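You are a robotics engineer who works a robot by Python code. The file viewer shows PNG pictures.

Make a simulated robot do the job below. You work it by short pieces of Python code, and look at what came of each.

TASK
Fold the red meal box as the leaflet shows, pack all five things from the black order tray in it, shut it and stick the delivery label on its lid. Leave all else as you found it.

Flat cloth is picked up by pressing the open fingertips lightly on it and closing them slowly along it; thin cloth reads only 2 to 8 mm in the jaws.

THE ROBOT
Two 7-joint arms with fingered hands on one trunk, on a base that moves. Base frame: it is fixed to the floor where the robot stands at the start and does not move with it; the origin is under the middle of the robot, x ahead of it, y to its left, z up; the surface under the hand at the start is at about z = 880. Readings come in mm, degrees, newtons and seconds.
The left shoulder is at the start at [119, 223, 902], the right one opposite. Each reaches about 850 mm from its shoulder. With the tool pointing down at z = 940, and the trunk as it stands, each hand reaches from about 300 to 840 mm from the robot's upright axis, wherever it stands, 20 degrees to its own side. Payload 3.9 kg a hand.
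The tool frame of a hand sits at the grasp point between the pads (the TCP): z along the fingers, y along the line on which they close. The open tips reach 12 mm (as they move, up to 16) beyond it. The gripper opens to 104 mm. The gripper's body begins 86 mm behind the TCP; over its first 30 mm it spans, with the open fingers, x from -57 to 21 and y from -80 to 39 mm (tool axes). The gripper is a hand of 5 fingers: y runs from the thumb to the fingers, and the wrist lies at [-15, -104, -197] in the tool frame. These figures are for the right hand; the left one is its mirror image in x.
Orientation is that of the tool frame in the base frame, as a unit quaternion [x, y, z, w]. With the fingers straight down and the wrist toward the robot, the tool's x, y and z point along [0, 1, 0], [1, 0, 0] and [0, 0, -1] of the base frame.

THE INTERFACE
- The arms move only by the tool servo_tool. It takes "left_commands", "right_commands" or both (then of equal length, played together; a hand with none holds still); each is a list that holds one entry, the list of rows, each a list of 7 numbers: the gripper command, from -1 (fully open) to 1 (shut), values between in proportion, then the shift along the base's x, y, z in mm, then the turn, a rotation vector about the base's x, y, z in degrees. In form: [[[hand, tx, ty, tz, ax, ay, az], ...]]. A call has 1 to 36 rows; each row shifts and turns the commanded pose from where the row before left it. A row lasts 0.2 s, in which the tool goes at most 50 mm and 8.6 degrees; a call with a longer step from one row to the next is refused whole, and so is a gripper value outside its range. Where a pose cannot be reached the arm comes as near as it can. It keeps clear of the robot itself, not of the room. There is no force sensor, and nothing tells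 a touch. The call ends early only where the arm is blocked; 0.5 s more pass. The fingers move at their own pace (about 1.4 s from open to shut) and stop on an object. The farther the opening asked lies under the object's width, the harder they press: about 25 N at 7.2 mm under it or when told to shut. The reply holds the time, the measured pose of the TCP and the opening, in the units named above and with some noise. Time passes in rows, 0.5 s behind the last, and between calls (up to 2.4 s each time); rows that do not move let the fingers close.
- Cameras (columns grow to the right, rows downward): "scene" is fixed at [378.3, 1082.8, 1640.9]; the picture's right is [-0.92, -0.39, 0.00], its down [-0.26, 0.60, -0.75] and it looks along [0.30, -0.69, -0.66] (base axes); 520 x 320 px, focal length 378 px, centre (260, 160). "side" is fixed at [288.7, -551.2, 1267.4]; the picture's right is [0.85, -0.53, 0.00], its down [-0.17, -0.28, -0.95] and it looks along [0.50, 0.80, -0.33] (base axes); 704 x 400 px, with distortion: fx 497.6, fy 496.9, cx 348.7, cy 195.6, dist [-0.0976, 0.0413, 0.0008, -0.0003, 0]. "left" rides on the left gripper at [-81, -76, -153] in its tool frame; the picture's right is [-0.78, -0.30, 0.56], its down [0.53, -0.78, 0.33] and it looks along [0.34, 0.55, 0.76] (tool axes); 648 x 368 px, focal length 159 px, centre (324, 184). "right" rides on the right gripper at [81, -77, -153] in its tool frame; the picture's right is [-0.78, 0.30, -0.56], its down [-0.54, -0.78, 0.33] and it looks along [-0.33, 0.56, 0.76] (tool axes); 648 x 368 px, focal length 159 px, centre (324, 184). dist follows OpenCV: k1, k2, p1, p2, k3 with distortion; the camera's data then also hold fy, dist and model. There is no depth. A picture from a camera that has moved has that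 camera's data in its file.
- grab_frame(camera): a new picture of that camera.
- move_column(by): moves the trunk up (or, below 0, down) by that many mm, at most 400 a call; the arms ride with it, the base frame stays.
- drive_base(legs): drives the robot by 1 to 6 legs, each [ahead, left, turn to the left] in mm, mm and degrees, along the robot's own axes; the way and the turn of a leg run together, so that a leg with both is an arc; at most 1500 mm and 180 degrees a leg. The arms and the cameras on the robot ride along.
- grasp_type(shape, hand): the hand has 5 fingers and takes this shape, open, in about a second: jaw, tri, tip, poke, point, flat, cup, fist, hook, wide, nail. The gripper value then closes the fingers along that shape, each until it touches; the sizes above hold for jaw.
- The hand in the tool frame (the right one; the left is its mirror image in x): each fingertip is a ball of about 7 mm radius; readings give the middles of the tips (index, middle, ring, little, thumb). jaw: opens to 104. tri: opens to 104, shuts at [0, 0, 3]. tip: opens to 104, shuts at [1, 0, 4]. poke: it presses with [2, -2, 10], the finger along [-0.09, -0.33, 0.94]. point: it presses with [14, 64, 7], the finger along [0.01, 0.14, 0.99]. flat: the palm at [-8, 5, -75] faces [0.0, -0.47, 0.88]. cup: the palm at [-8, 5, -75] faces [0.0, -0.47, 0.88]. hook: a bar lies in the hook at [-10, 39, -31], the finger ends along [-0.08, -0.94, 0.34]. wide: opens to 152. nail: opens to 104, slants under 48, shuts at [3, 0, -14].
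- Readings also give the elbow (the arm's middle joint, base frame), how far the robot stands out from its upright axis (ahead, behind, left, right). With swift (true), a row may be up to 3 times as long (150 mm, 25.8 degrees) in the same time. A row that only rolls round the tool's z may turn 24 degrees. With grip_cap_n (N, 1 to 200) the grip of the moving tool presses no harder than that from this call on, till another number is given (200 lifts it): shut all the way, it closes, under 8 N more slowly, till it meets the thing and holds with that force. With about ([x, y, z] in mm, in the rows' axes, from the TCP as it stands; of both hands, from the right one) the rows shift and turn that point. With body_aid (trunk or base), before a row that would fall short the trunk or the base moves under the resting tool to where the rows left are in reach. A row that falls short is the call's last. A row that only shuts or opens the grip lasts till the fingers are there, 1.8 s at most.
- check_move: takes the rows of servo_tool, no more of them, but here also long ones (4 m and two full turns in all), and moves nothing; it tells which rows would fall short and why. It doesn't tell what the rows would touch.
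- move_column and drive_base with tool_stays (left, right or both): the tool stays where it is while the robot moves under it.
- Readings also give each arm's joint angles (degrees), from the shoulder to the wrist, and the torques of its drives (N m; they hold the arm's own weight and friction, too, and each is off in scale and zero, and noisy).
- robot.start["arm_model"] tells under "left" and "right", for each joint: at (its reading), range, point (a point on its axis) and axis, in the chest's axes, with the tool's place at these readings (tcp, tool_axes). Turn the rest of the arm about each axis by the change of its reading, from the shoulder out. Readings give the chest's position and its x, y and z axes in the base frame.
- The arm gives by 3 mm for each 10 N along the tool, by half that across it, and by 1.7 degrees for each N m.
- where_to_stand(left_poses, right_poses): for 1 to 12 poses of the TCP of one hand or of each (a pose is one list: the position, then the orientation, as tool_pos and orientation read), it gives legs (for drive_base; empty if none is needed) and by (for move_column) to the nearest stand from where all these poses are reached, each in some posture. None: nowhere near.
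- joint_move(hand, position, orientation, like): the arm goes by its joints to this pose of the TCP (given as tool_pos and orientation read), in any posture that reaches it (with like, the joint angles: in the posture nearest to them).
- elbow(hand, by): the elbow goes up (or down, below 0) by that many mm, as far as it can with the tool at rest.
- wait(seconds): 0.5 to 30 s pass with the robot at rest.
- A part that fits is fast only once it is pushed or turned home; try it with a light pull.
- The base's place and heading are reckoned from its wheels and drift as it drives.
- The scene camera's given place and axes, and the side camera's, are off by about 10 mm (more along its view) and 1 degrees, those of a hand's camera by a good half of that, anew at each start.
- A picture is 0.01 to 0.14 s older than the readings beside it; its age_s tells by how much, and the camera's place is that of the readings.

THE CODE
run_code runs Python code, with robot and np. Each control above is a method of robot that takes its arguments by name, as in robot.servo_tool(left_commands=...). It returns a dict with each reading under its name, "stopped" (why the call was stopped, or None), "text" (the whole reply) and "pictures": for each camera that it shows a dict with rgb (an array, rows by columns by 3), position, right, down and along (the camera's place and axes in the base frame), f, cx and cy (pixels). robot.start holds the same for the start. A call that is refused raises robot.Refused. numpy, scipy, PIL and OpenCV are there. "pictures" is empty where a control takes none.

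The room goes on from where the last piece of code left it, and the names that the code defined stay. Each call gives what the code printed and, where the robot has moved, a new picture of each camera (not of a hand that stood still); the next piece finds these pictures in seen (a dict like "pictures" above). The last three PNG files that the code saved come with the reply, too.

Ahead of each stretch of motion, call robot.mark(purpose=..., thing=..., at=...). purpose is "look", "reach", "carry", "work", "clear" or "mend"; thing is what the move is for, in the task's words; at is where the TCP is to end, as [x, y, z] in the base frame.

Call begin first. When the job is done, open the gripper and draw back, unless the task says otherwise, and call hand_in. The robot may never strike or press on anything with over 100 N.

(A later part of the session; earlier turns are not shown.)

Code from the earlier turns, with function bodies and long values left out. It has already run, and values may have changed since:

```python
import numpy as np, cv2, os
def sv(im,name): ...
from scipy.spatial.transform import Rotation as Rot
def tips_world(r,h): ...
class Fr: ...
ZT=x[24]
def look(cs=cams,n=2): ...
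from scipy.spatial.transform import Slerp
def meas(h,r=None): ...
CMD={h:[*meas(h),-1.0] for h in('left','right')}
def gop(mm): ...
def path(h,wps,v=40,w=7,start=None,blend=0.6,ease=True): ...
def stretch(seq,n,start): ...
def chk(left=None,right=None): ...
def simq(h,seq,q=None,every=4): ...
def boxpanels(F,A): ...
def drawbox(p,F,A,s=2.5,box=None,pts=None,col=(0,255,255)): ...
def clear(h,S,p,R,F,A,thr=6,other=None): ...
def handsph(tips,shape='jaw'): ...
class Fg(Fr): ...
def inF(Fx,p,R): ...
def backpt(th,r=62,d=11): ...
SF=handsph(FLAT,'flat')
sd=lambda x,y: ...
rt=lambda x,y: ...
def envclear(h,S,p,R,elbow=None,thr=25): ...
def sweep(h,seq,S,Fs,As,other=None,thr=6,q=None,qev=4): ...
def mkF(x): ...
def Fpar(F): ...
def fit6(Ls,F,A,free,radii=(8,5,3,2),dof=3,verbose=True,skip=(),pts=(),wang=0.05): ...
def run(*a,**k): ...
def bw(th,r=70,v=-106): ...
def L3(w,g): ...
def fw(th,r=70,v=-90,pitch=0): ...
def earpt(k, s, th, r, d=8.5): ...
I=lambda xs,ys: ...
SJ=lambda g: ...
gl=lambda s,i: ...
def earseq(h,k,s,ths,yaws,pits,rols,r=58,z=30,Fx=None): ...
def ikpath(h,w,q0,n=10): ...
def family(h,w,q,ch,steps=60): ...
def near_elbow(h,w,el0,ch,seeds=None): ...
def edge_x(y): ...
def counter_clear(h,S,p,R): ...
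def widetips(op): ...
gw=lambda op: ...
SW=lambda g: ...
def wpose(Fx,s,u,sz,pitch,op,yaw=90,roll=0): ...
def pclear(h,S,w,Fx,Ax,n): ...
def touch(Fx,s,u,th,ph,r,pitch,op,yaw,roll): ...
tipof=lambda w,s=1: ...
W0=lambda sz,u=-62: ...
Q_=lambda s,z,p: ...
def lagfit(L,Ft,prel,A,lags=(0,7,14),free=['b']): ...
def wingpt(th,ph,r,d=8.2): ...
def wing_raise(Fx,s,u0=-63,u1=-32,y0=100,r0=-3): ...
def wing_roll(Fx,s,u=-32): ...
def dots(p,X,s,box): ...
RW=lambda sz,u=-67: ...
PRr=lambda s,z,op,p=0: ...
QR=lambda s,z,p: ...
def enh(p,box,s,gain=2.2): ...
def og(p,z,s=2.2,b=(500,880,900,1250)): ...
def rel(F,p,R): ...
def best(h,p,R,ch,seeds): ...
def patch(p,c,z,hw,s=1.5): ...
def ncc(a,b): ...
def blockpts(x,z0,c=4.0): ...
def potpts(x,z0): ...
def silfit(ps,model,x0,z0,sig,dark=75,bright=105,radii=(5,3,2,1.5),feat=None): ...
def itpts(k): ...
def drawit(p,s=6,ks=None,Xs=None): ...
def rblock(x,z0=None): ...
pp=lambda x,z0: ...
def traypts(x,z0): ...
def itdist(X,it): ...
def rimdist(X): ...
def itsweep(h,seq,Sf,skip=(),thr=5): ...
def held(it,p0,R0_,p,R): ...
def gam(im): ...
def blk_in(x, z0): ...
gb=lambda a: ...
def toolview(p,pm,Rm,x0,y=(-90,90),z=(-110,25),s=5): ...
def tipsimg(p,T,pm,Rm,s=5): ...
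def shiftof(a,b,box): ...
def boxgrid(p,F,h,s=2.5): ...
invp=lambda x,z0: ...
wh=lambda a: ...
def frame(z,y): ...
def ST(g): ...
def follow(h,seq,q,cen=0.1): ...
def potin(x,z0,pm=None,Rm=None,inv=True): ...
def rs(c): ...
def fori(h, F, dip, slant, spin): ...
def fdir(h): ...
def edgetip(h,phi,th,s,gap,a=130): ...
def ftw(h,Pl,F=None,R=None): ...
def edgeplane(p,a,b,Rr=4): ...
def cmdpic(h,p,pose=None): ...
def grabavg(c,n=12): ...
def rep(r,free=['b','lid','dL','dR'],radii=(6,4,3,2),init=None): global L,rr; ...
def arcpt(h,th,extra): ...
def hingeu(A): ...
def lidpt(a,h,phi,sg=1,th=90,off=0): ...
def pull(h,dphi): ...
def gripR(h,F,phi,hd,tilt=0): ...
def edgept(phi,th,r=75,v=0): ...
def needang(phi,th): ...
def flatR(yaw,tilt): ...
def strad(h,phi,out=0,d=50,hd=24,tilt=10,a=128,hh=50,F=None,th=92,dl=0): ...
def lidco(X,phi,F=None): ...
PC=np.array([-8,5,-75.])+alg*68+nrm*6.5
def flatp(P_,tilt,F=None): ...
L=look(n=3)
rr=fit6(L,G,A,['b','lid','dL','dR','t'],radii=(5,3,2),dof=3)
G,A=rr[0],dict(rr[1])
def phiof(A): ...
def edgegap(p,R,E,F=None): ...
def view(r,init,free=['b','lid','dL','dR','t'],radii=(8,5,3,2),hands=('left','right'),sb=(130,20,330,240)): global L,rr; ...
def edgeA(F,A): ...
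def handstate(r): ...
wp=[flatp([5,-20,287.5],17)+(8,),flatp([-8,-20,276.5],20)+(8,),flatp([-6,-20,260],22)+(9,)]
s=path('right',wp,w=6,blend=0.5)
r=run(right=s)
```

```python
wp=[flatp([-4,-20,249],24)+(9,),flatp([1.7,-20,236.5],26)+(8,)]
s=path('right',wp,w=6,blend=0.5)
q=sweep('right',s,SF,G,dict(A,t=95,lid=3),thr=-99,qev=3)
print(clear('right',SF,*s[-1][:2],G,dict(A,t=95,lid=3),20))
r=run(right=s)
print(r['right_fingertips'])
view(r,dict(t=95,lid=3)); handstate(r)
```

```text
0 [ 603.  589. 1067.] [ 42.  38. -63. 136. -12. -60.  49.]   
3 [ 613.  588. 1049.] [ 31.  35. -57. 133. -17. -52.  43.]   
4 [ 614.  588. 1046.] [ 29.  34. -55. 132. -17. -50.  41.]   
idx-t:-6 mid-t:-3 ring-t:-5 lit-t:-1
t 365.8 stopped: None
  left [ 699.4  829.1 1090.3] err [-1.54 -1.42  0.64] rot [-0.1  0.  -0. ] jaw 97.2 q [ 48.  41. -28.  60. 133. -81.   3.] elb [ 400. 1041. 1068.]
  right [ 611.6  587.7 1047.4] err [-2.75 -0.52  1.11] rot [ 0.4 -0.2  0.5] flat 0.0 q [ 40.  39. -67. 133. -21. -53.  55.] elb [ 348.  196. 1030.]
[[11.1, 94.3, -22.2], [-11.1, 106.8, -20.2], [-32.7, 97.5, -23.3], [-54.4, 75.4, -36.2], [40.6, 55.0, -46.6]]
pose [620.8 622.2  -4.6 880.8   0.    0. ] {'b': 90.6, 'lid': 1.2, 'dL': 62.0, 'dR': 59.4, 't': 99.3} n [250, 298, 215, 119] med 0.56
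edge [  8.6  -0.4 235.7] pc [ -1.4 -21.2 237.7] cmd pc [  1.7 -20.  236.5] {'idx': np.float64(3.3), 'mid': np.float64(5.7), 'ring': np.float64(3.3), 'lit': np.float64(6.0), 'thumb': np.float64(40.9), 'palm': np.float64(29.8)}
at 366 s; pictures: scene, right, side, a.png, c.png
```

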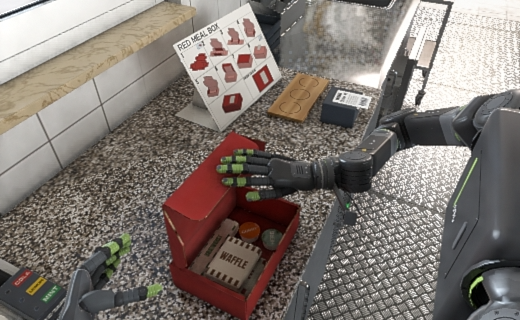

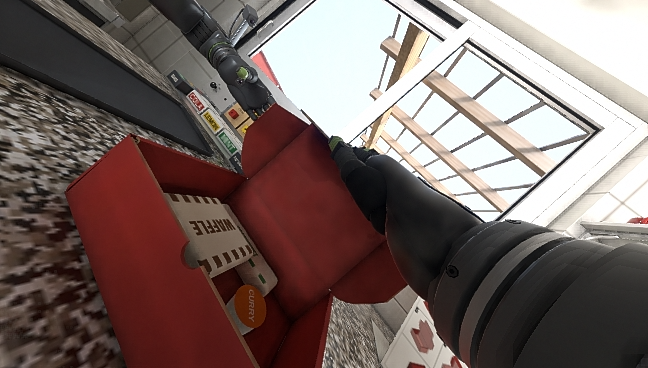

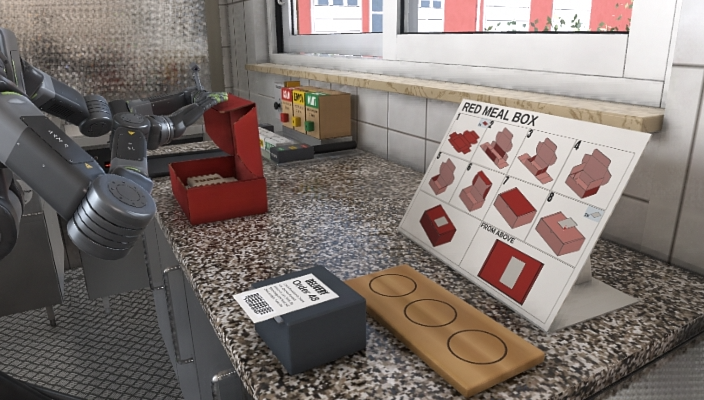

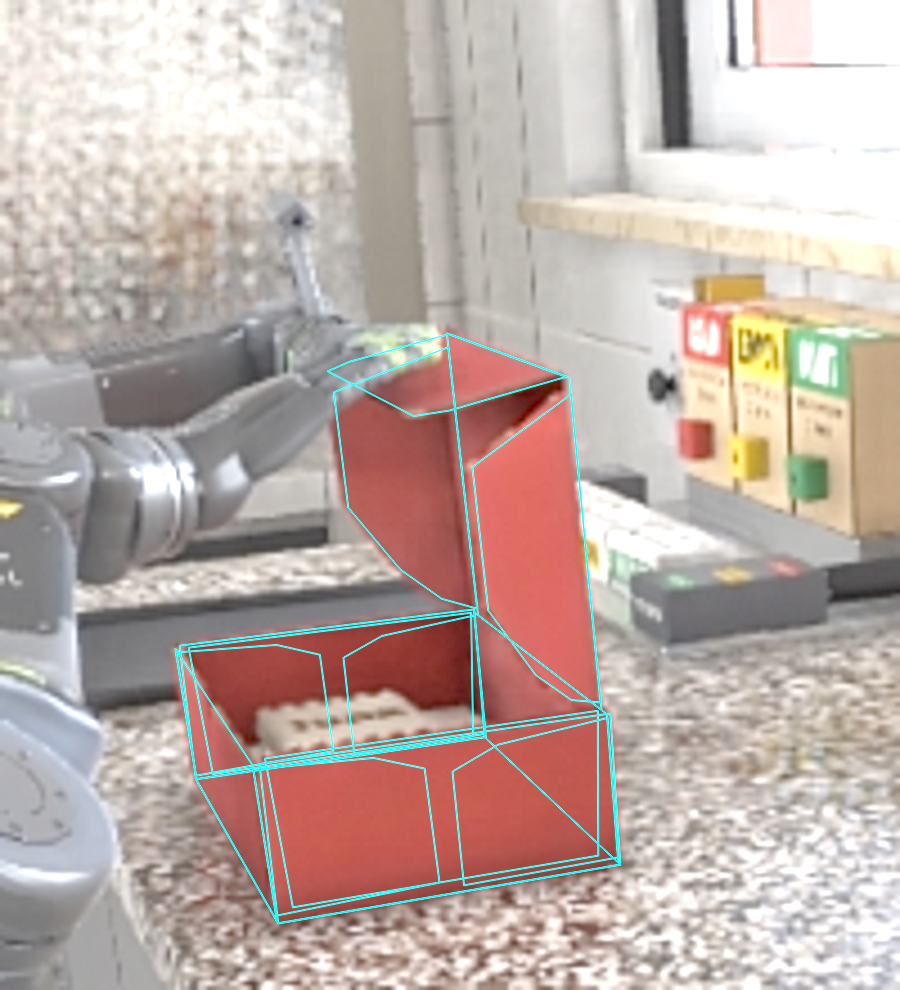

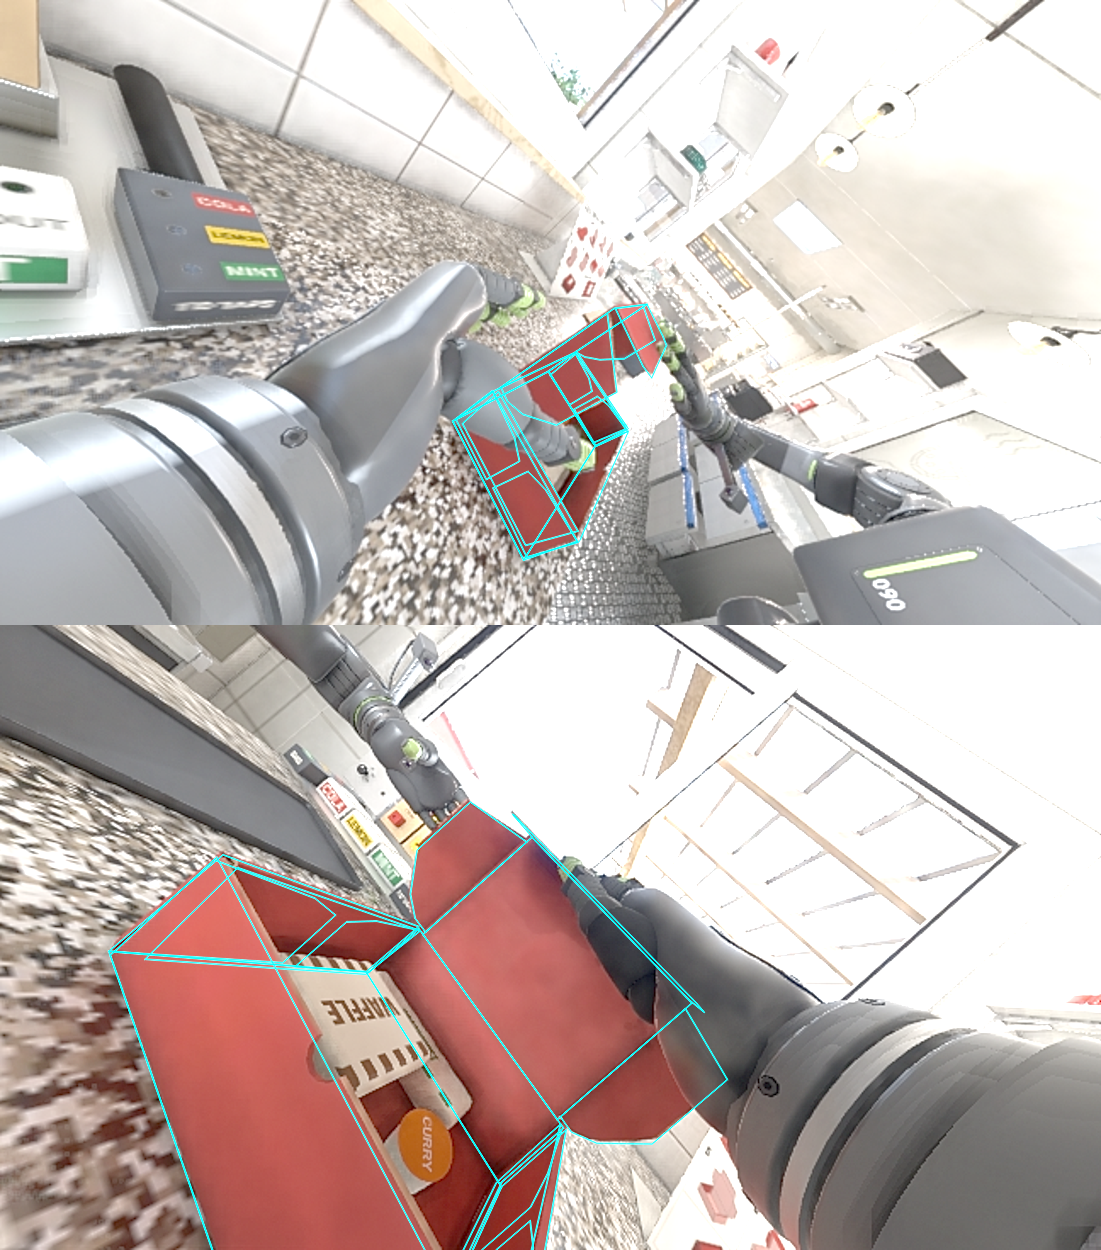

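```python
A2=dict(A,t=62,lid=2,b=89.6,dL=61,dR=58)
pr=strad('right',1.5,85,tilt=5)
w1=flatp([-8,-22,268],20)+(16,); w1b=flatp([-16,-45,304],14)+(26,)
Rm_=Slerp([0,1],Rot.from_matrix([w1b[1],pr[1]]))(0.45).as_matrix()
w2=(G.w([0,-195,288])-Rm_@PC,Rm_,-1)
s=path('right',[w1,w1b,w2,(pr[0],pr[1],-1)],v=42,w=8.2)
q=sweep('right',s,SF,G,A2,thr=22,qev=3)
print(clear('right',SJ(-1),*s[-1][:2],G,A2,40))
chk(right=s)
```

```text
0 [ 611.  588. 1053.] [ 39.  38. -63. 134. -17. -55.  50.]  idx-t:21 mid-t:3 ring-t:5 lit-t:6 
1 [ 603.  588. 1067.]   idx-t:11 mid-t:-6 ring-t:-4 lit-t:-3 
2 [ 595.  584. 1083.]   idx-t:1 mid-t:-7 ring-t:-8 lit-t:-7 
3 [ 586.  573. 1103.] [ 44.  37. -53. 142.   7. -69.  42.]  idx-t:8 mid-t:10 ring-t:7 lit-t:10 
4 [ 579.  557. 1115.] [ 46.  40. -49. 142.  18. -68.  43.] SHORT 8 idx-t:19 mid-t:20 ring-t:16 lit-t:19 
5 [ 573.  534. 1117.] [ 44.  48. -42. 142.  30. -60.  46.] SHORT 6 idx-t:19 mid-t:19 ring-t:12 lit-t:15 
6 [ 568.  510. 1118.] [ 41.  57. -37. 142.  41. -51.  48.]  idx-t:17 mid-t:15 ring-t:10 
7 [ 563.  487. 1119.]   idx-t:15 mid-t:16 ring-t:16 
9 [ 557.  444. 1119.] [ 34.  79. -33. 130.  97. -26.  20.]   
12 [ 607.  428. 1106.] [ 27.  55. -17. 107. 114. -52.  11.]   
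15 [ 660.  417. 1092.] [ 34.  34.  -9.  81. 114. -74.  15.]   
16 [ 669.  415. 1090.] [ 35.  31.  -7.  76. 113. -78.  16.]   

17 rows: every row is in reach
right fingertips at the last pose, as now bent (base frame): [[768.0, 424.0, 1107.0], [777.0, 430.0, 1083.0], [772.0, 422.0, 1062.0], [756.0, 401.0, 1040.0], [736.0, 392.0, 1136.0]]
at 369 s; pictures: scene, right, side
```

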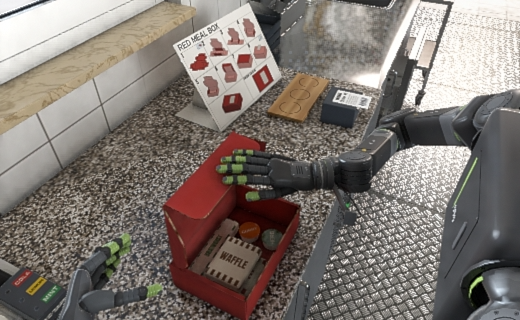

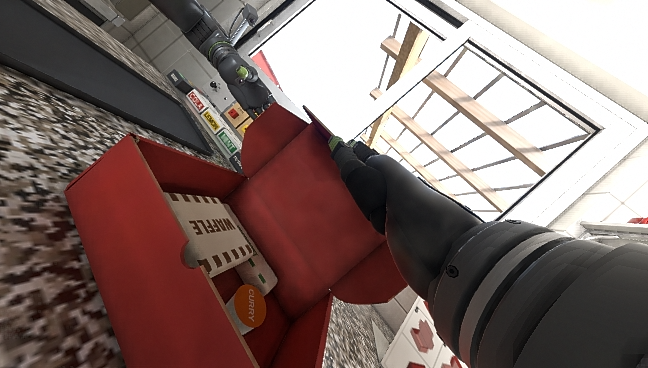

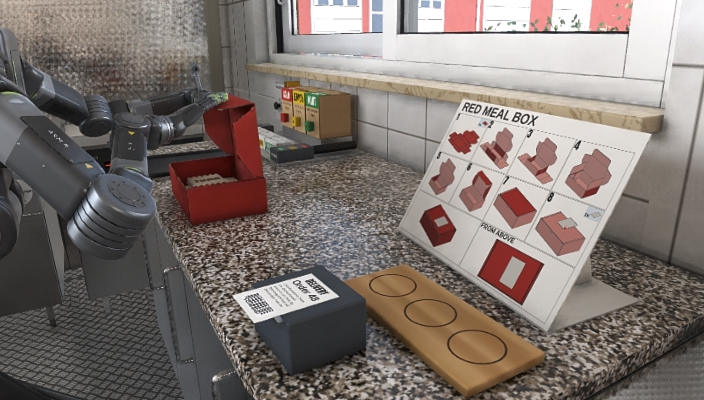

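```python
w1=flatp([-3,-21,272],20)+(16,); w1b=flatp([10,-40,318],12)+(28,)
Rm_=Slerp([0,1],Rot.from_matrix([w1b[1],pr[1]]))(0.4).as_matrix()
w2=(G.w([40,-200,310])-Rm_@PC,Rm_,-1)
s=path('right',[w1,w1b,w2,(pr[0],pr[1],-1)],v=42,w=8.2)
q=sweep('right',s,SF,G,A2,thr=22,qev=3)
```

```text
0 [ 612.  588. 1054.] [ 39.  38. -63. 133. -17. -55.  50.]  idx-t:20 mid-t:2 ring-t:4 lit-t:5 
1 [ 607.  588. 1069.]   idx-t:8 mid-t:-8 ring-t:-7 lit-t:-6 
2 [ 603.  586. 1086.]   idx-t:-7 mid-t:-5 ring-t:-7 lit-t:-5 
3 [ 603.  577. 1110.] [ 47.  36. -53. 139.  10. -69.  42.]  idx-t:12 mid-t:15 ring-t:13 lit-t:16 
6 [ 599.  504. 1135.] [ 49.  56. -40. 135.  48. -51.  45.]   
9 [ 600.  430. 1136.] [ 42.  71. -33. 120. 101. -36.  16.]   
12 [ 632.  422. 1114.] [ 33.  51. -18. 101. 112. -57.  12.]   
15 [ 664.  416. 1093.] [ 34.  34.  -9.  80. 114. -75.  15.]   
16 [ 669.  415. 1090.] [ 35.  31.  -7.  76. 113. -78.  16.]
at 369 s; pictures: none, as the robot has not moved
```

```python
robot.mark(purpose='reach',thing='right dust flap and lid of the red meal box',at=s[-1][0].tolist())
r=run(right=s)
r=robot.grasp_type(shape='jaw',hand='right'); LAST=r; CMD['right'][2]=-1.0
view(r,dict(t=62,lid=2))
```

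```text
t 373.0 stopped: None
  left [ 700.7  830.  1089.2] err [-0.24 -0.52 -0.46] rot [-0.1  0.  -0. ] jaw 97.2 q [ 47.  41. -28.  60. 133. -81.   3.] elb [ 398. 1041. 1069.]
  right [ 668.2  413.8 1088.9] err [-1.23 -0.83 -0.72] rot [ 0.3  0.2 -0.1] flat 0.0 q [ 45.  50. -41.  77. 145. -61.   2.] elb [ 335.  148. 1082.]
pose [620.2 621.1  -4.4 880.8   0.    0. ] {'b': 89.2, 'lid': 2.6, 'dL': 66.2, 'dR': 60.8, 't': 64.5} n [271, 179, 230, 233] med 0.48
at 375 s; pictures: scene, right, side, a.png, c.png
```

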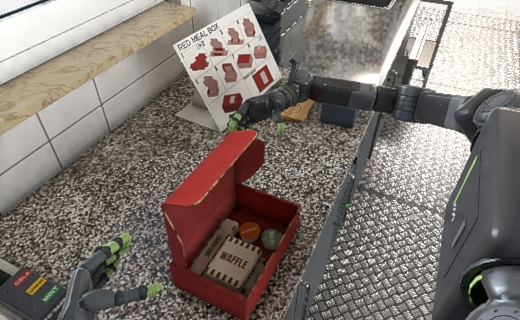

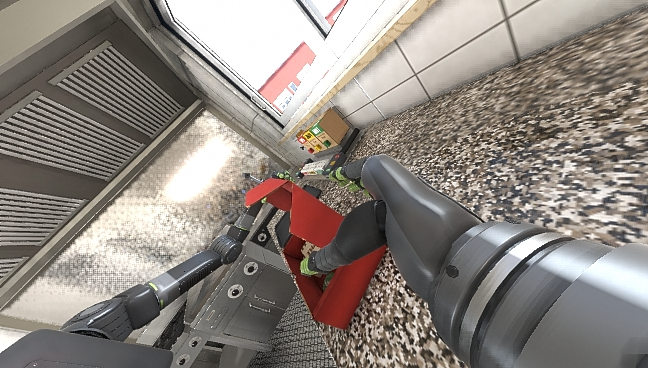

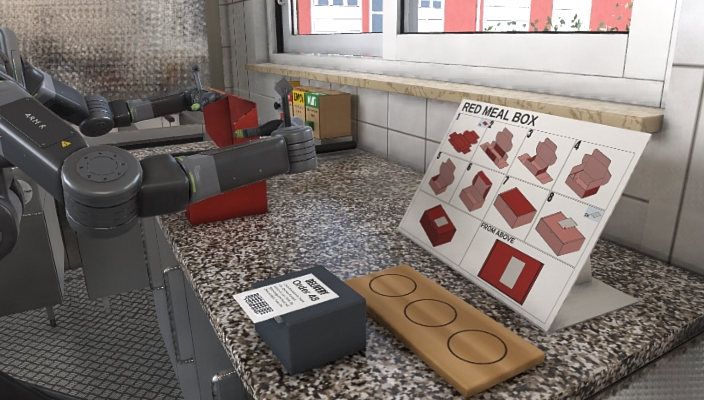

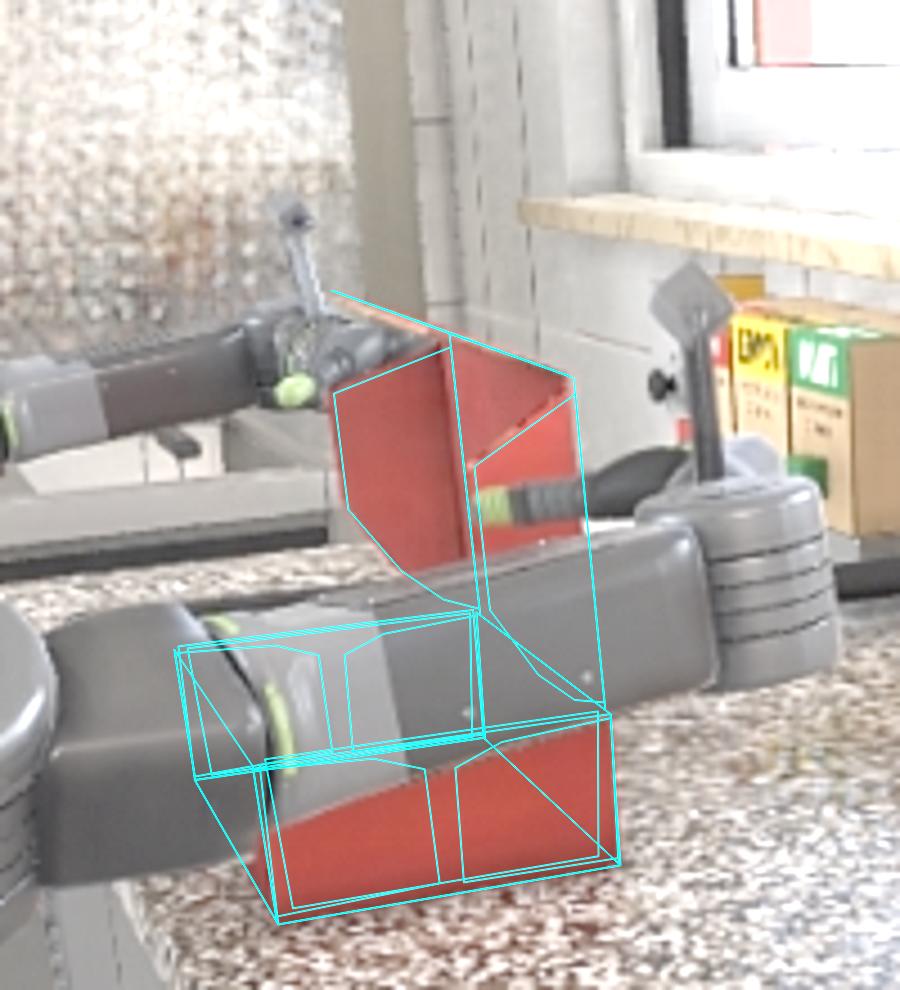

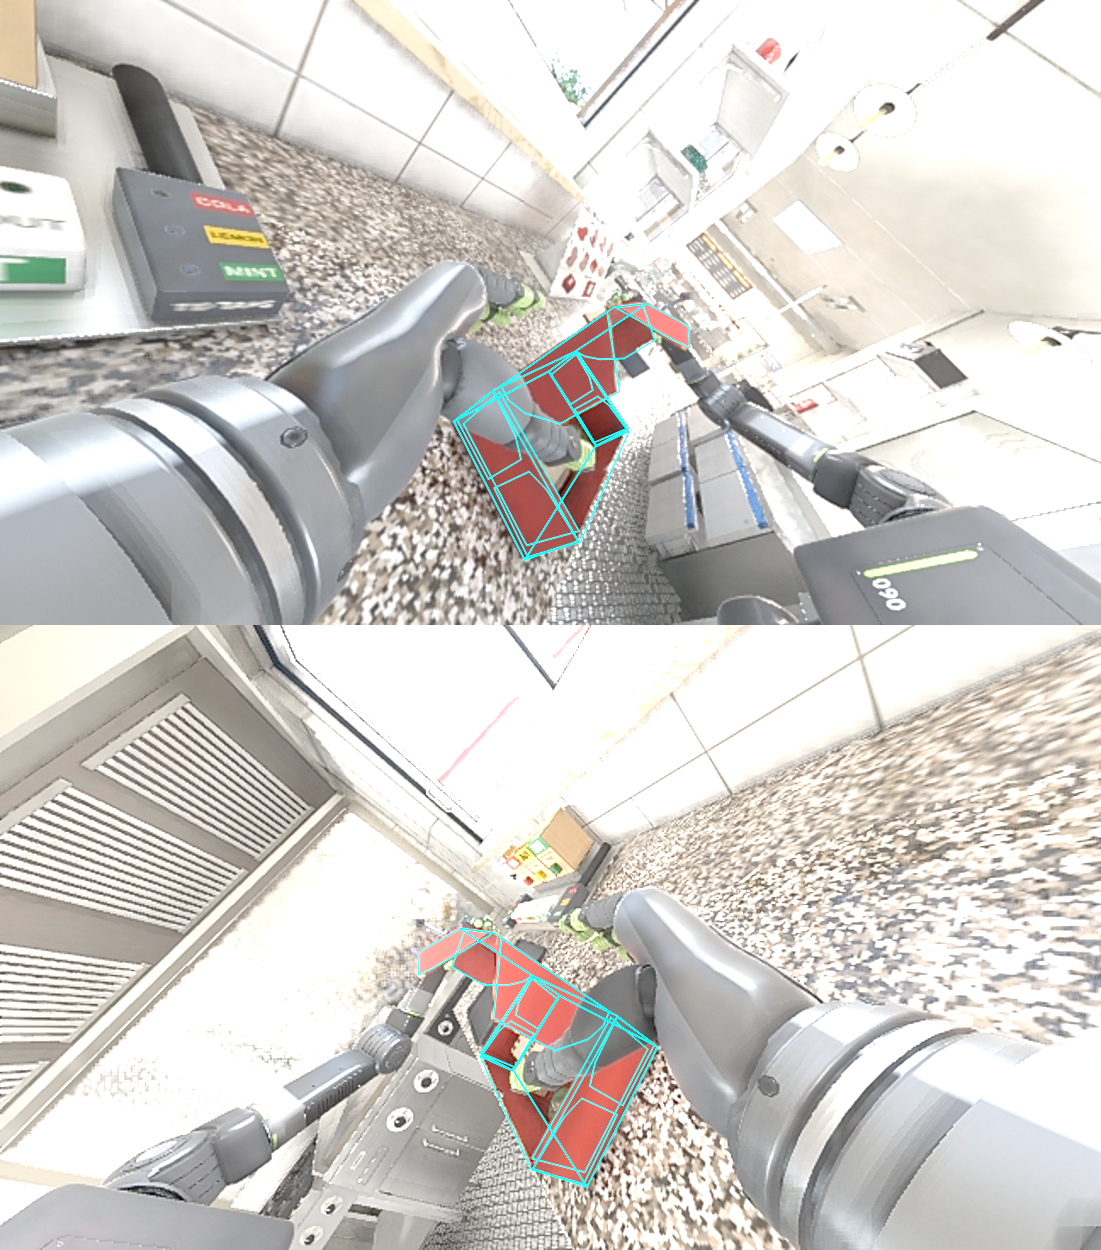

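```python
G=Fr(619.7,622.2,-4.35,ZT); A.update(b=89.5,lid=2.2,t=64.5,dL=62,dR=58.5)
def sw(h,phi,out=0,dl=0,v=None,g=None,th=96):
    p,R,g_=strad(h,phi,out,tilt=5,dl=dl,th=th); w=(p,R,g_ if g is None else g)
    return w+(v,) if v else w
SEQ={}
for h in ('left','right'):
    s1=path(h,[sw(h,-0.5,48)],v=11,ease=False); s1=stretch(s1,5,CMD[h])
    for k,x in enumerate(s1): x[2]=max(x[2],[-0.5,-0.1,gop(50),gop(50),gop(50)][k])
    s2=path(h,[sw(h,0,22,v=10),sw(h,2,0,v=7)]+[sw(h,ph,0,dl=-ph/8,v=11) for ph in (8,15,22)],w=5,start=s1[-1],blend=0.4)
    SEQ[h]=s1+s2; print(h,len(SEQ[h]))
for h in SEQ:
    sweep(h,SEQ[h][:8],SJ,G,A,thr=6,qev=4)
    print(clear(h,SJ(gop(50)),*SEQ[h][-1][:2],G,dict(A,lid=22.5,dL=92,dR=92),12))
full={h:SEQ[h]+path(h,[sw(h,ph,0,dl=-6) for ph in (35,47,58)],start=SEQ[h][-1]) for h in SEQ}
chk(full['left'],full['right'])
for h in SEQ: print(simq(h,full[h],every=99).round(0), clear(h,SJ(gop(50)),*full[h][-1][:2],G,dict(A,lid=58.5,dL=92,dR=92),20))
```

```text
left 16
right 16
0 [ 701.  820. 1090.] [ 46.  36. -19.  59. 124. -84.   6.]   
4 [ 701.  780. 1090.] [ 43.  28.  -9.  65. 112. -85.  14.]   
6 [ 699.  765. 1090.]   thumb-dL:1 
7 [ 698.  755. 1090.] [ 41.  25.  -9.  68. 110. -83.  15.]  idx-lid:3 mid-lid:3 idx-dL:3 mid-dL:3 thumb-dL:-7 
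idx-lid:-1 mid-lid:-0 ring-lid:3 lit-lid:9 ring-dL:12 lit-dL:9 thumb-dL:-4
0 [ 671.  423. 1090.] [ 40.  42. -27.  77. 131. -66.   9.]   
4 [ 676.  454. 1090.] [ 36.  28. -10.  79. 110. -74.  20.]   
6 [ 677.  469. 1090.]   thumb-dR:-2 
7 [ 677.  479. 1090.] [ 35.  25. -10.  81. 107. -73.  21.]  idx-lid:3 mid-lid:3 idx-dR:3 mid-dR:3 thumb-dR:-11 
idx-lid:-1 mid-lid:-0 ring-lid:3 lit-lid:9 ring-dR:12 lit-dR:9 thumb-dR:-4
23 rows: every row is in reach
left fingertips at the last pose, as now bent (base frame): [[621.0, 710.0, 1056.0], [637.0, 709.0, 1049.0], [653.0, 712.0, 1043.0], [668.0, 731.0, 1040.0], [574.0, 762.0, 964.0]]
right fingertips at the last pose, as now bent (base frame): [[610.0, 534.0, 1058.0], [624.0, 533.0, 1049.0], [640.0, 527.0, 1042.0], [651.0, 506.0, 1037.0], [554.0, 488.0, 964.0]]
0 [ 701.  820. 1090.] [ 46.  36. -19.  59. 124. -84.   6.] 0.0 0.0 elb [ 403. 1019. 1054.]
22 [ 602.  739. 1010.] [ 19.  21.   0.  85. 118. -82. -47.] 0.0 0.0 elb [311. 955. 947.]
[ 19.  21.   0.  85. 118. -82. -47.] idx-lid:-1 mid-lid:-0 ring-lid:3 lit-lid:9 thumb-efL:16 idx-dL:15 mid-dL:15 ring-dL:12 lit-dL:9 thumb-dL:-4 thumb-sL:10 thumb-iL:10
0 [ 671.  423. 1090.] [ 40.  42. -27.  77. 131. -66.   9.] 0.0 0.0 elb [ 340.  175. 1048.]
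22 [ 585.  509. 1010.] [ 14.  19.  -2.  94. 114. -72. -45.] 0.0 0.0 elb [262. 286. 932.]
[ 14.  19.  -2.  94. 114. -72. -45.] idx-lid:-1 mid-lid:-0 ring-lid:3 lit-lid:9 thumb-efR:16 idx-dR:15 mid-dR:15 ring-dR:12 lit-dR:9 thumb-dR:-4 thumb-sR:10 thumb-iR:10
at 377 s; pictures: scene, side
```

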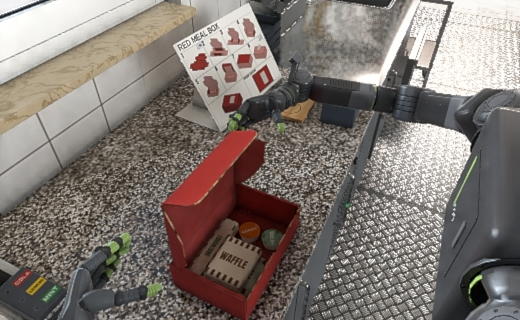

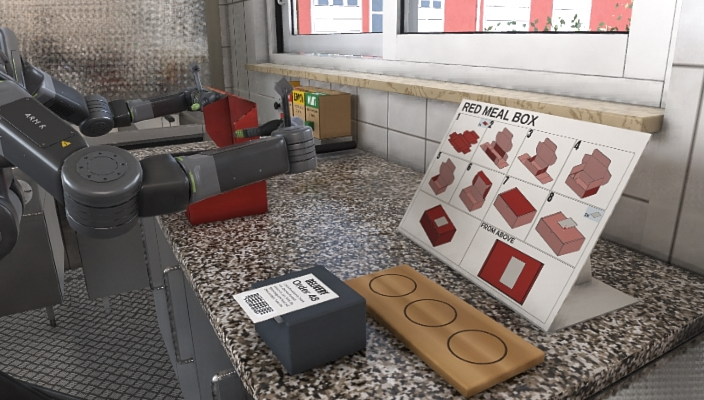

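```python
robot.mark(purpose='work',thing='dust flaps and lid of the red meal box',at=SEQ['right'][-1][0].tolist())
r=run(left=SEQ['left'],right=SEQ['right'],grip_cap_n=200)
def tipsco(r,phi,F=None):
    for h in ('left','right'): print(h,'tips a,n,v',lidco(tips_world(r,h),phi,F).round(0).tolist(),'tool thumb',r[h+'_fingertips'][4],'idx',r[h+'_fingertips'][0])
view(r,dict(lid=22.5,dL=92,dR=92)); tipsco(r,phiof(rr[1]),rr[0])
sv(gam(drawbox(L['scene'],rr[0],rr[1],s=5.5,box=(130,110,330,320)).astype(float)),'b.png')
```

```text
t 380.4 stopped: None
  left [ 650.3  733.6 1071.8] err [-0.53 -1.75  0.88] rot [ 0.  -0.   0.1] jaw 50.9 q [ 33.  37. -23.  83. 129. -65. -11.] elb [ 360. 1027. 1018.]
  right [ 634.5  504.8 1071.6] err [ 1.14 -0.84  0.68] rot [0.3 0.2 0.1] jaw 49.6 q [ 35.  44. -36.  92. 138. -47. -14.] elb [ 321.  169. 1037.]
pose [621.6 620.8  -4.6 880.8   0.    0. ] {'b': 94.3, 'lid': 15.3, 'dL': 90.5, 'dR': 88.3, 't': 66.5} n [241, 191, 164, 179] med 0.57
left tips a,n,v [[133.0, -0.0, 97.0], [116.0, -2.0, 99.0], [100.0, -5.0, 104.0], [87.0, -14.0, 115.0], [125.0, 59.0, 125.0]] tool thumb [-0.6, -32.8, 3.1] idx [-5.7, 32.6, 4.1]
right tips a,n,v [[132.0, -3.0, -98.0], [116.0, -3.0, -99.0], [98.0, -7.0, -104.0], [85.0, -15.0, -114.0], [124.0, 56.0, -125.0]] tool thumb [0.3, -32.9, 3.2] idx [6.1, 32.3, 3.7]
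at 380 s; pictures: scene, right, left, side, a.png, c.png, b.png
```

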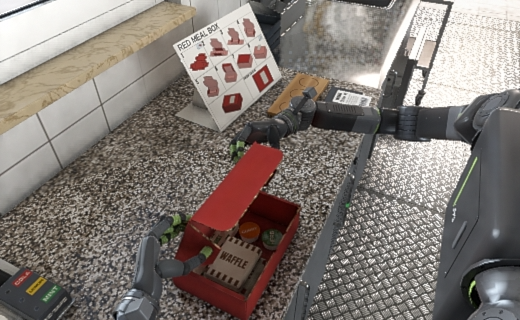

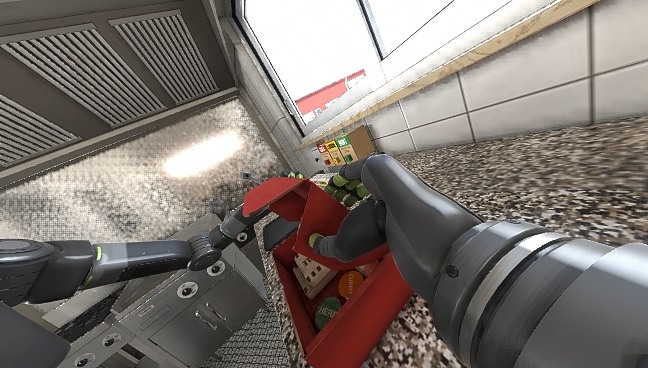

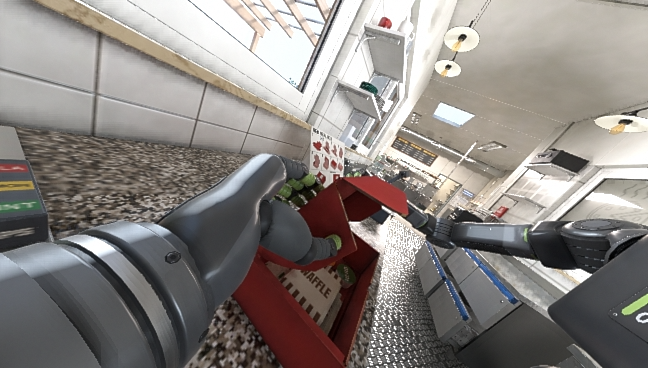

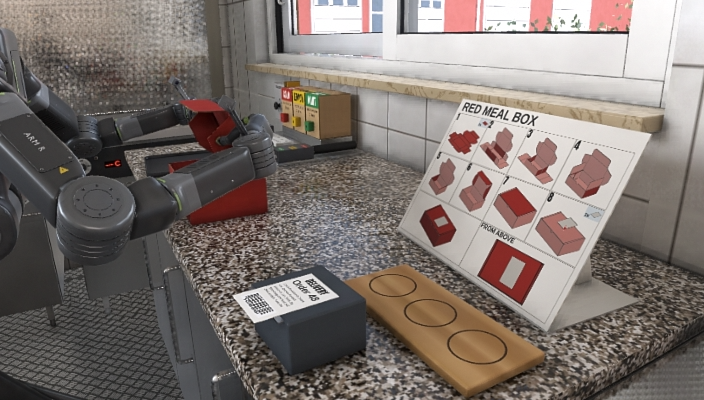

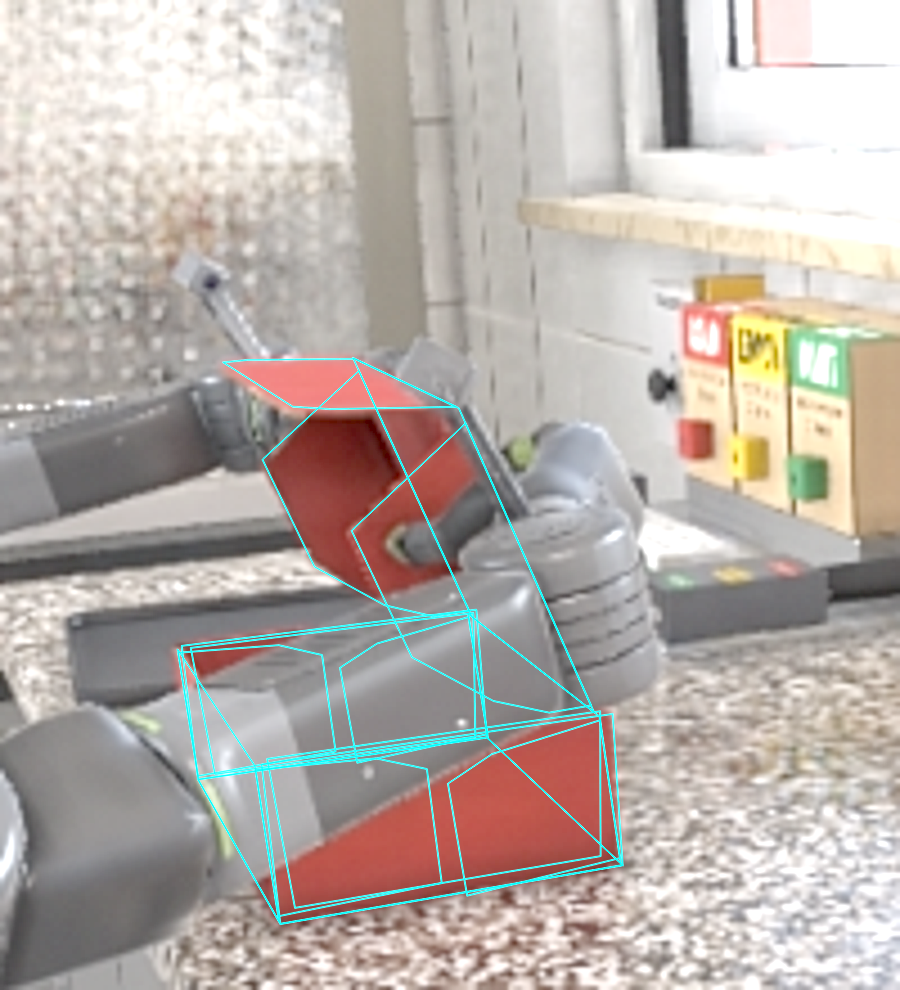

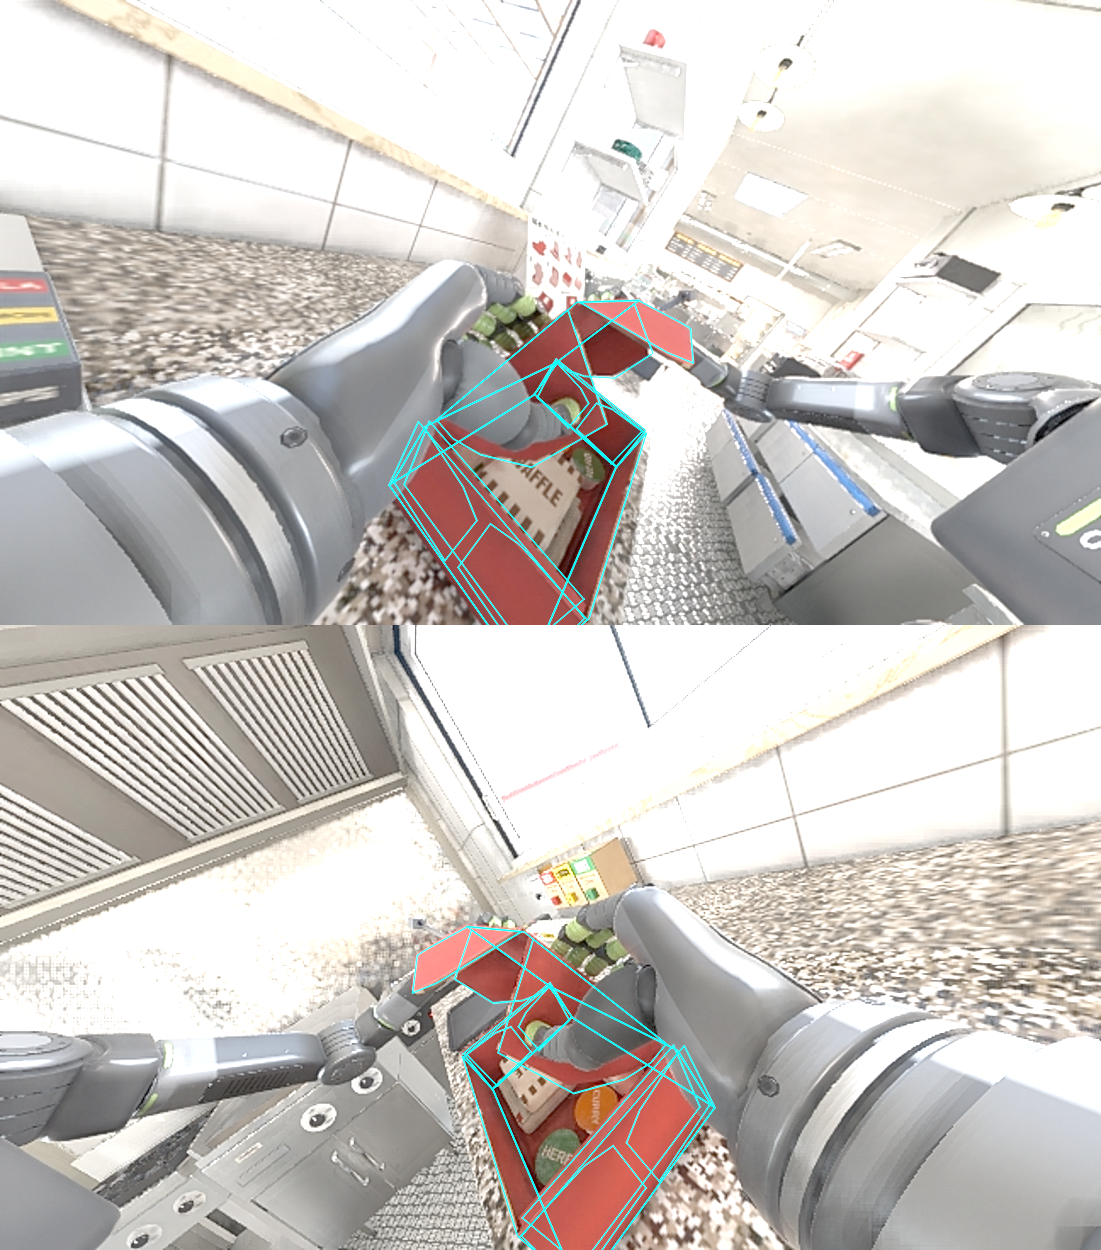

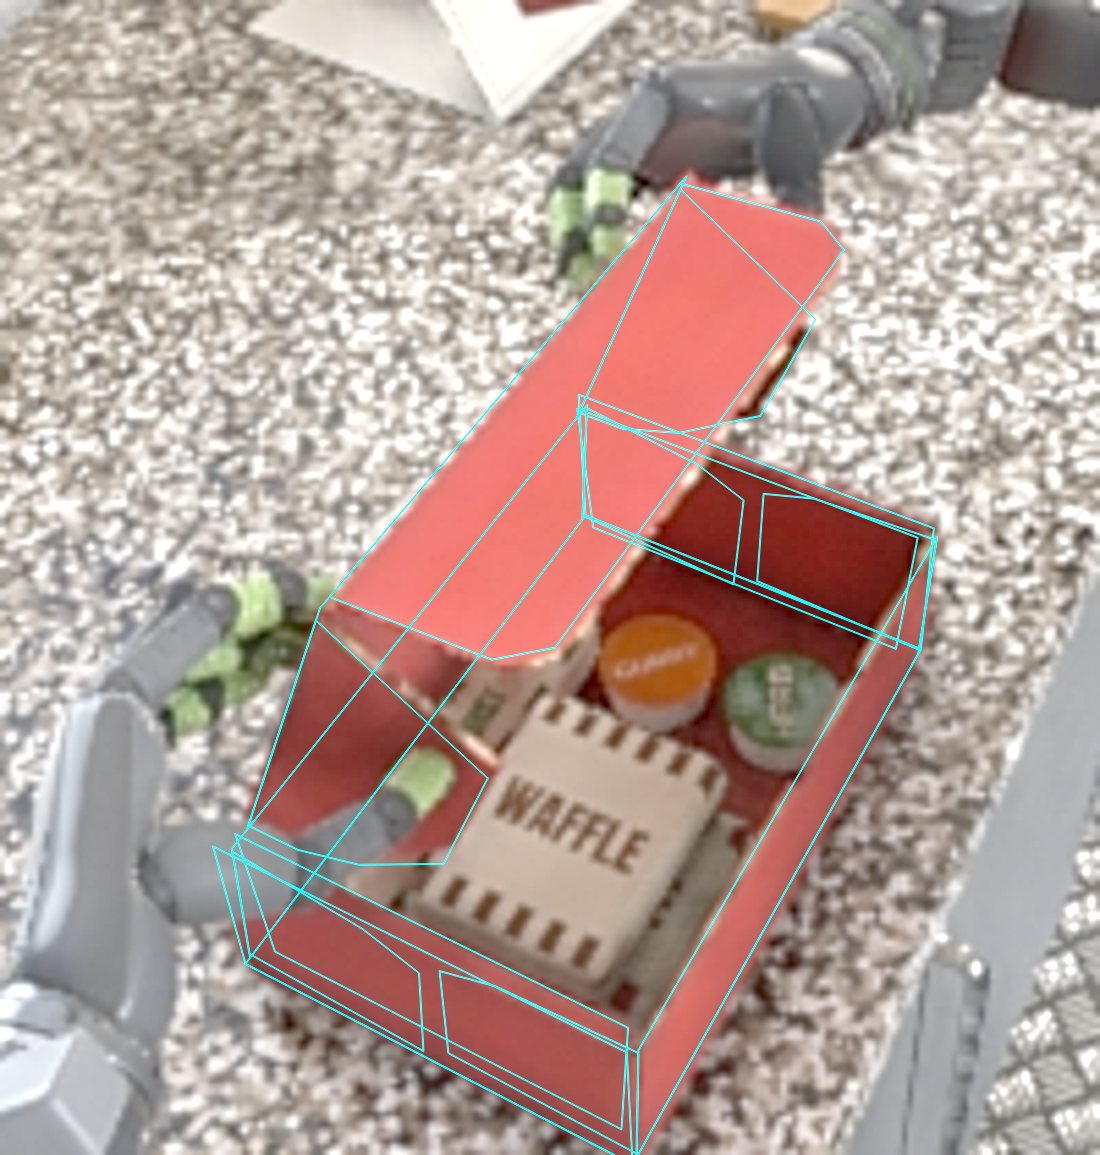

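```python
B=dict(A,b=90.3,lid=21.5,dL=95,dR=95,t=65)
r2=fit6(L,G,B,['lid','dL','dR','t'],radii=(4,3,2),dof=3)
ims=[]
for h,bx in (('left',(215,160,395,330)),('right',(255,160,435,330))):
    ims.append(np.concatenate([gam(drawbox(L[h],None,A,s=4,box=bx).astype(float)),gam(drawbox(L[h],r2[0],r2[1],s=4,box=bx).astype(float))],1))
sv(np.concatenate(ims,0),'a.png')
```

```text
pose [619.6 620.8  -4.1 880.8   0.    0. ] {'lid': 20.3, 'dL': 91.8, 'dR': 90.8, 't': 64.1} n [247, 184, 158, 182] med 0.57
at 380 s; pictures: a.png
```

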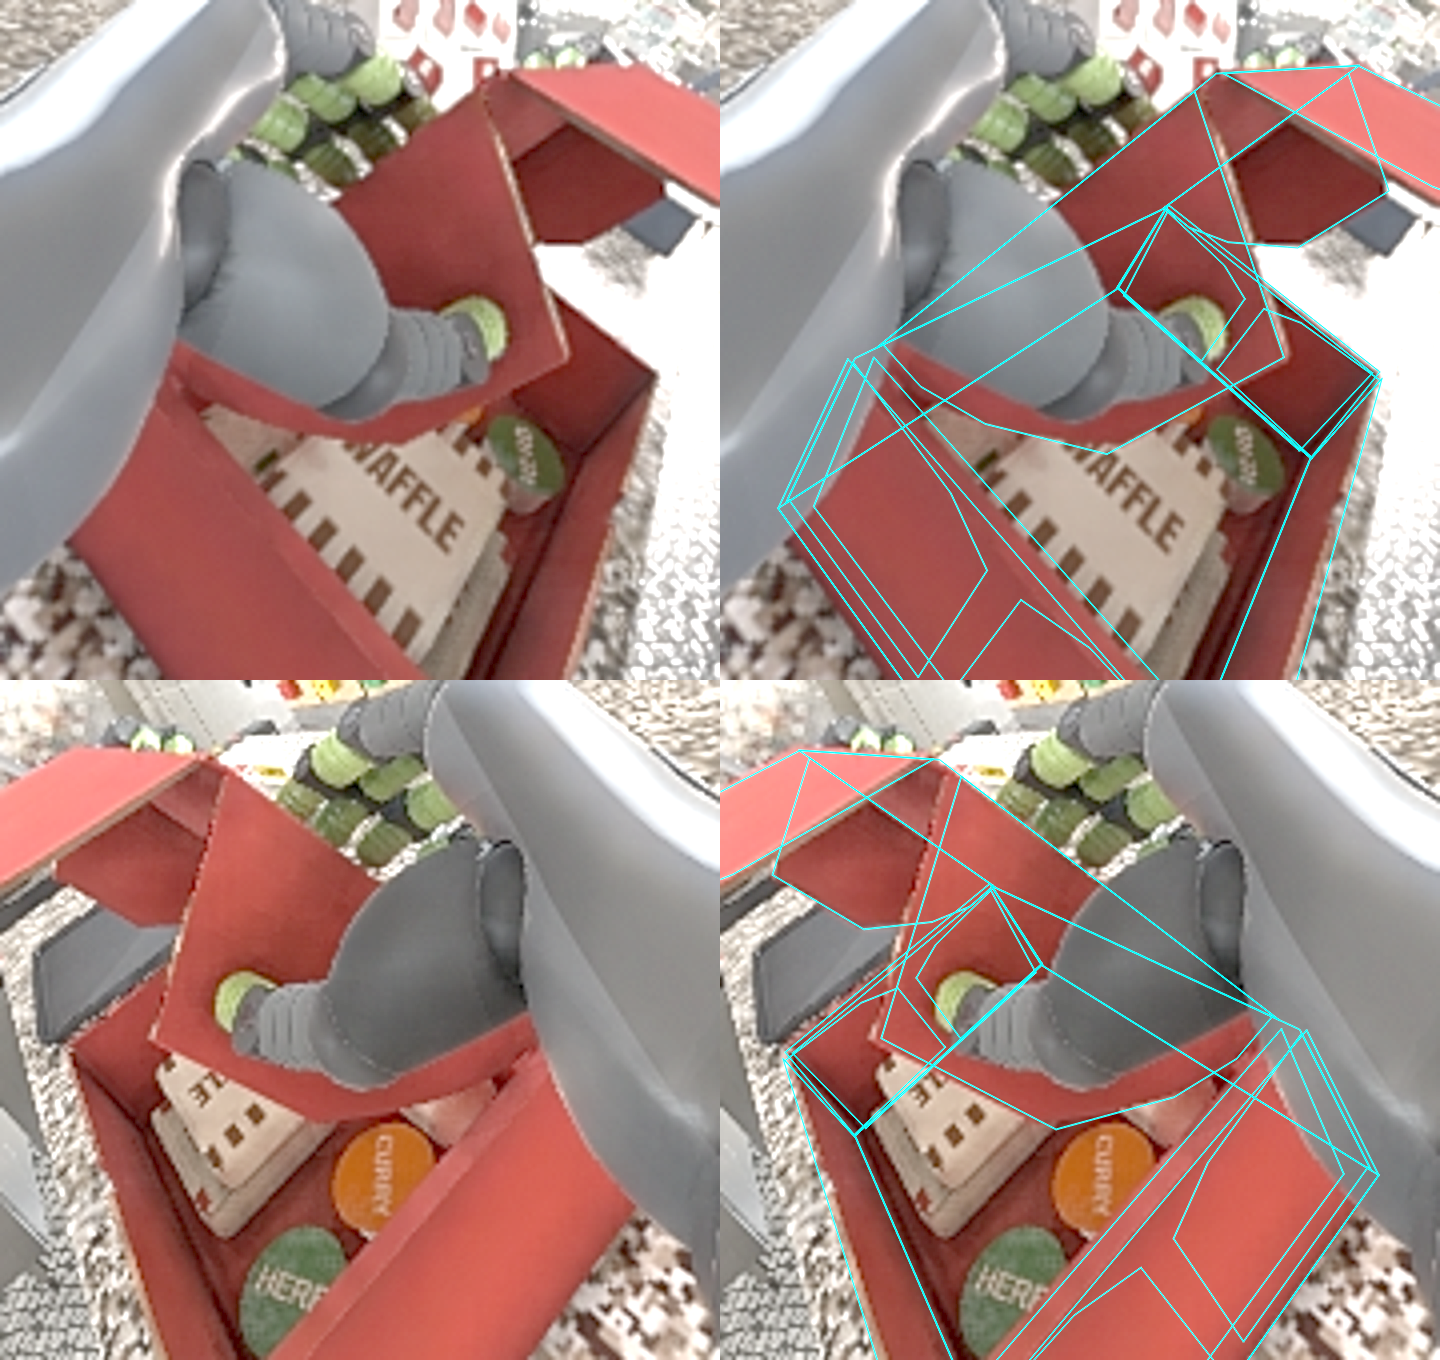

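```python
G=Fr(619.4,621.6,-4.25,ZT); A.update(b=90.0)
SEQ={h:path(h,[sw(h,30,0,dl=-4),sw(h,38,0.5,dl=-5),sw(h,46,1.5,dl=-6),sw(h,53,3,dl=-6),sw(h,59,5,dl=-6),sw(h,59.5,12,dl=-6,v=7)],v=12,w=5.5,blend=0.4) for h in ('left','right')}
print(len(SEQ['left']),len(SEQ['right']))
robot.mark(purpose='work',thing='lid of the red meal box',at=SEQ['right'][-1][0].tolist())
r=run(left=SEQ['left'],right=SEQ['right'])
view(r,dict(lid=58,dL=88,dR=88),free=['lid','t']); tipsco(r,phiof(rr[1]),rr[0])
sv(gam(drawbox(L['scene'],None,rr[1],s=5.5,box=(130,110,330,320)).astype(float)),'b.png')
```

```text
9 9
t 382.7 stopped: None
  left [ 599.6  747.8 1007.3] err [-1.01 -2.73  0.26] rot [-0.4 -0.1 -0.1] jaw 50.2 q [ 19.  32. -11.  85. 131. -74. -55.] elb [ 307. 1005.  967.]
  right [ 581.8  496.1 1007.4] err [ 0.04 -0.76  0.36] rot [ 0.5  0.  -0.2] jaw 50.6 q [ 16.  38. -21.  94. 138. -58. -60.] elb [261. 199. 982.]
pose [619.1 620.5  -4.3 880.8   0.    0. ] {'lid': 58.0, 't': 62.9} n [169, 150, 211, 249] med 0.41
left tips a,n,v [[129.0, -5.0, 109.0], [113.0, -6.0, 110.0], [95.0, -9.0, 114.0], [83.0, -17.0, 126.0], [122.0, 54.0, 136.0]] tool thumb [-0.6, -32.8, 3.1] idx [-6.1, 32.6, 3.1]
right tips a,n,v [[127.0, -6.0, -109.0], [111.0, -7.0, -111.0], [94.0, -9.0, -117.0], [80.0, -17.0, -127.0], [121.0, 54.0, -137.0]] tool thumb [0.3, -32.9, 3.2] idx [5.5, 32.9, 4.4]
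at 383 s; pictures: scene, right, left, side, a.png, c.png, b.png
```

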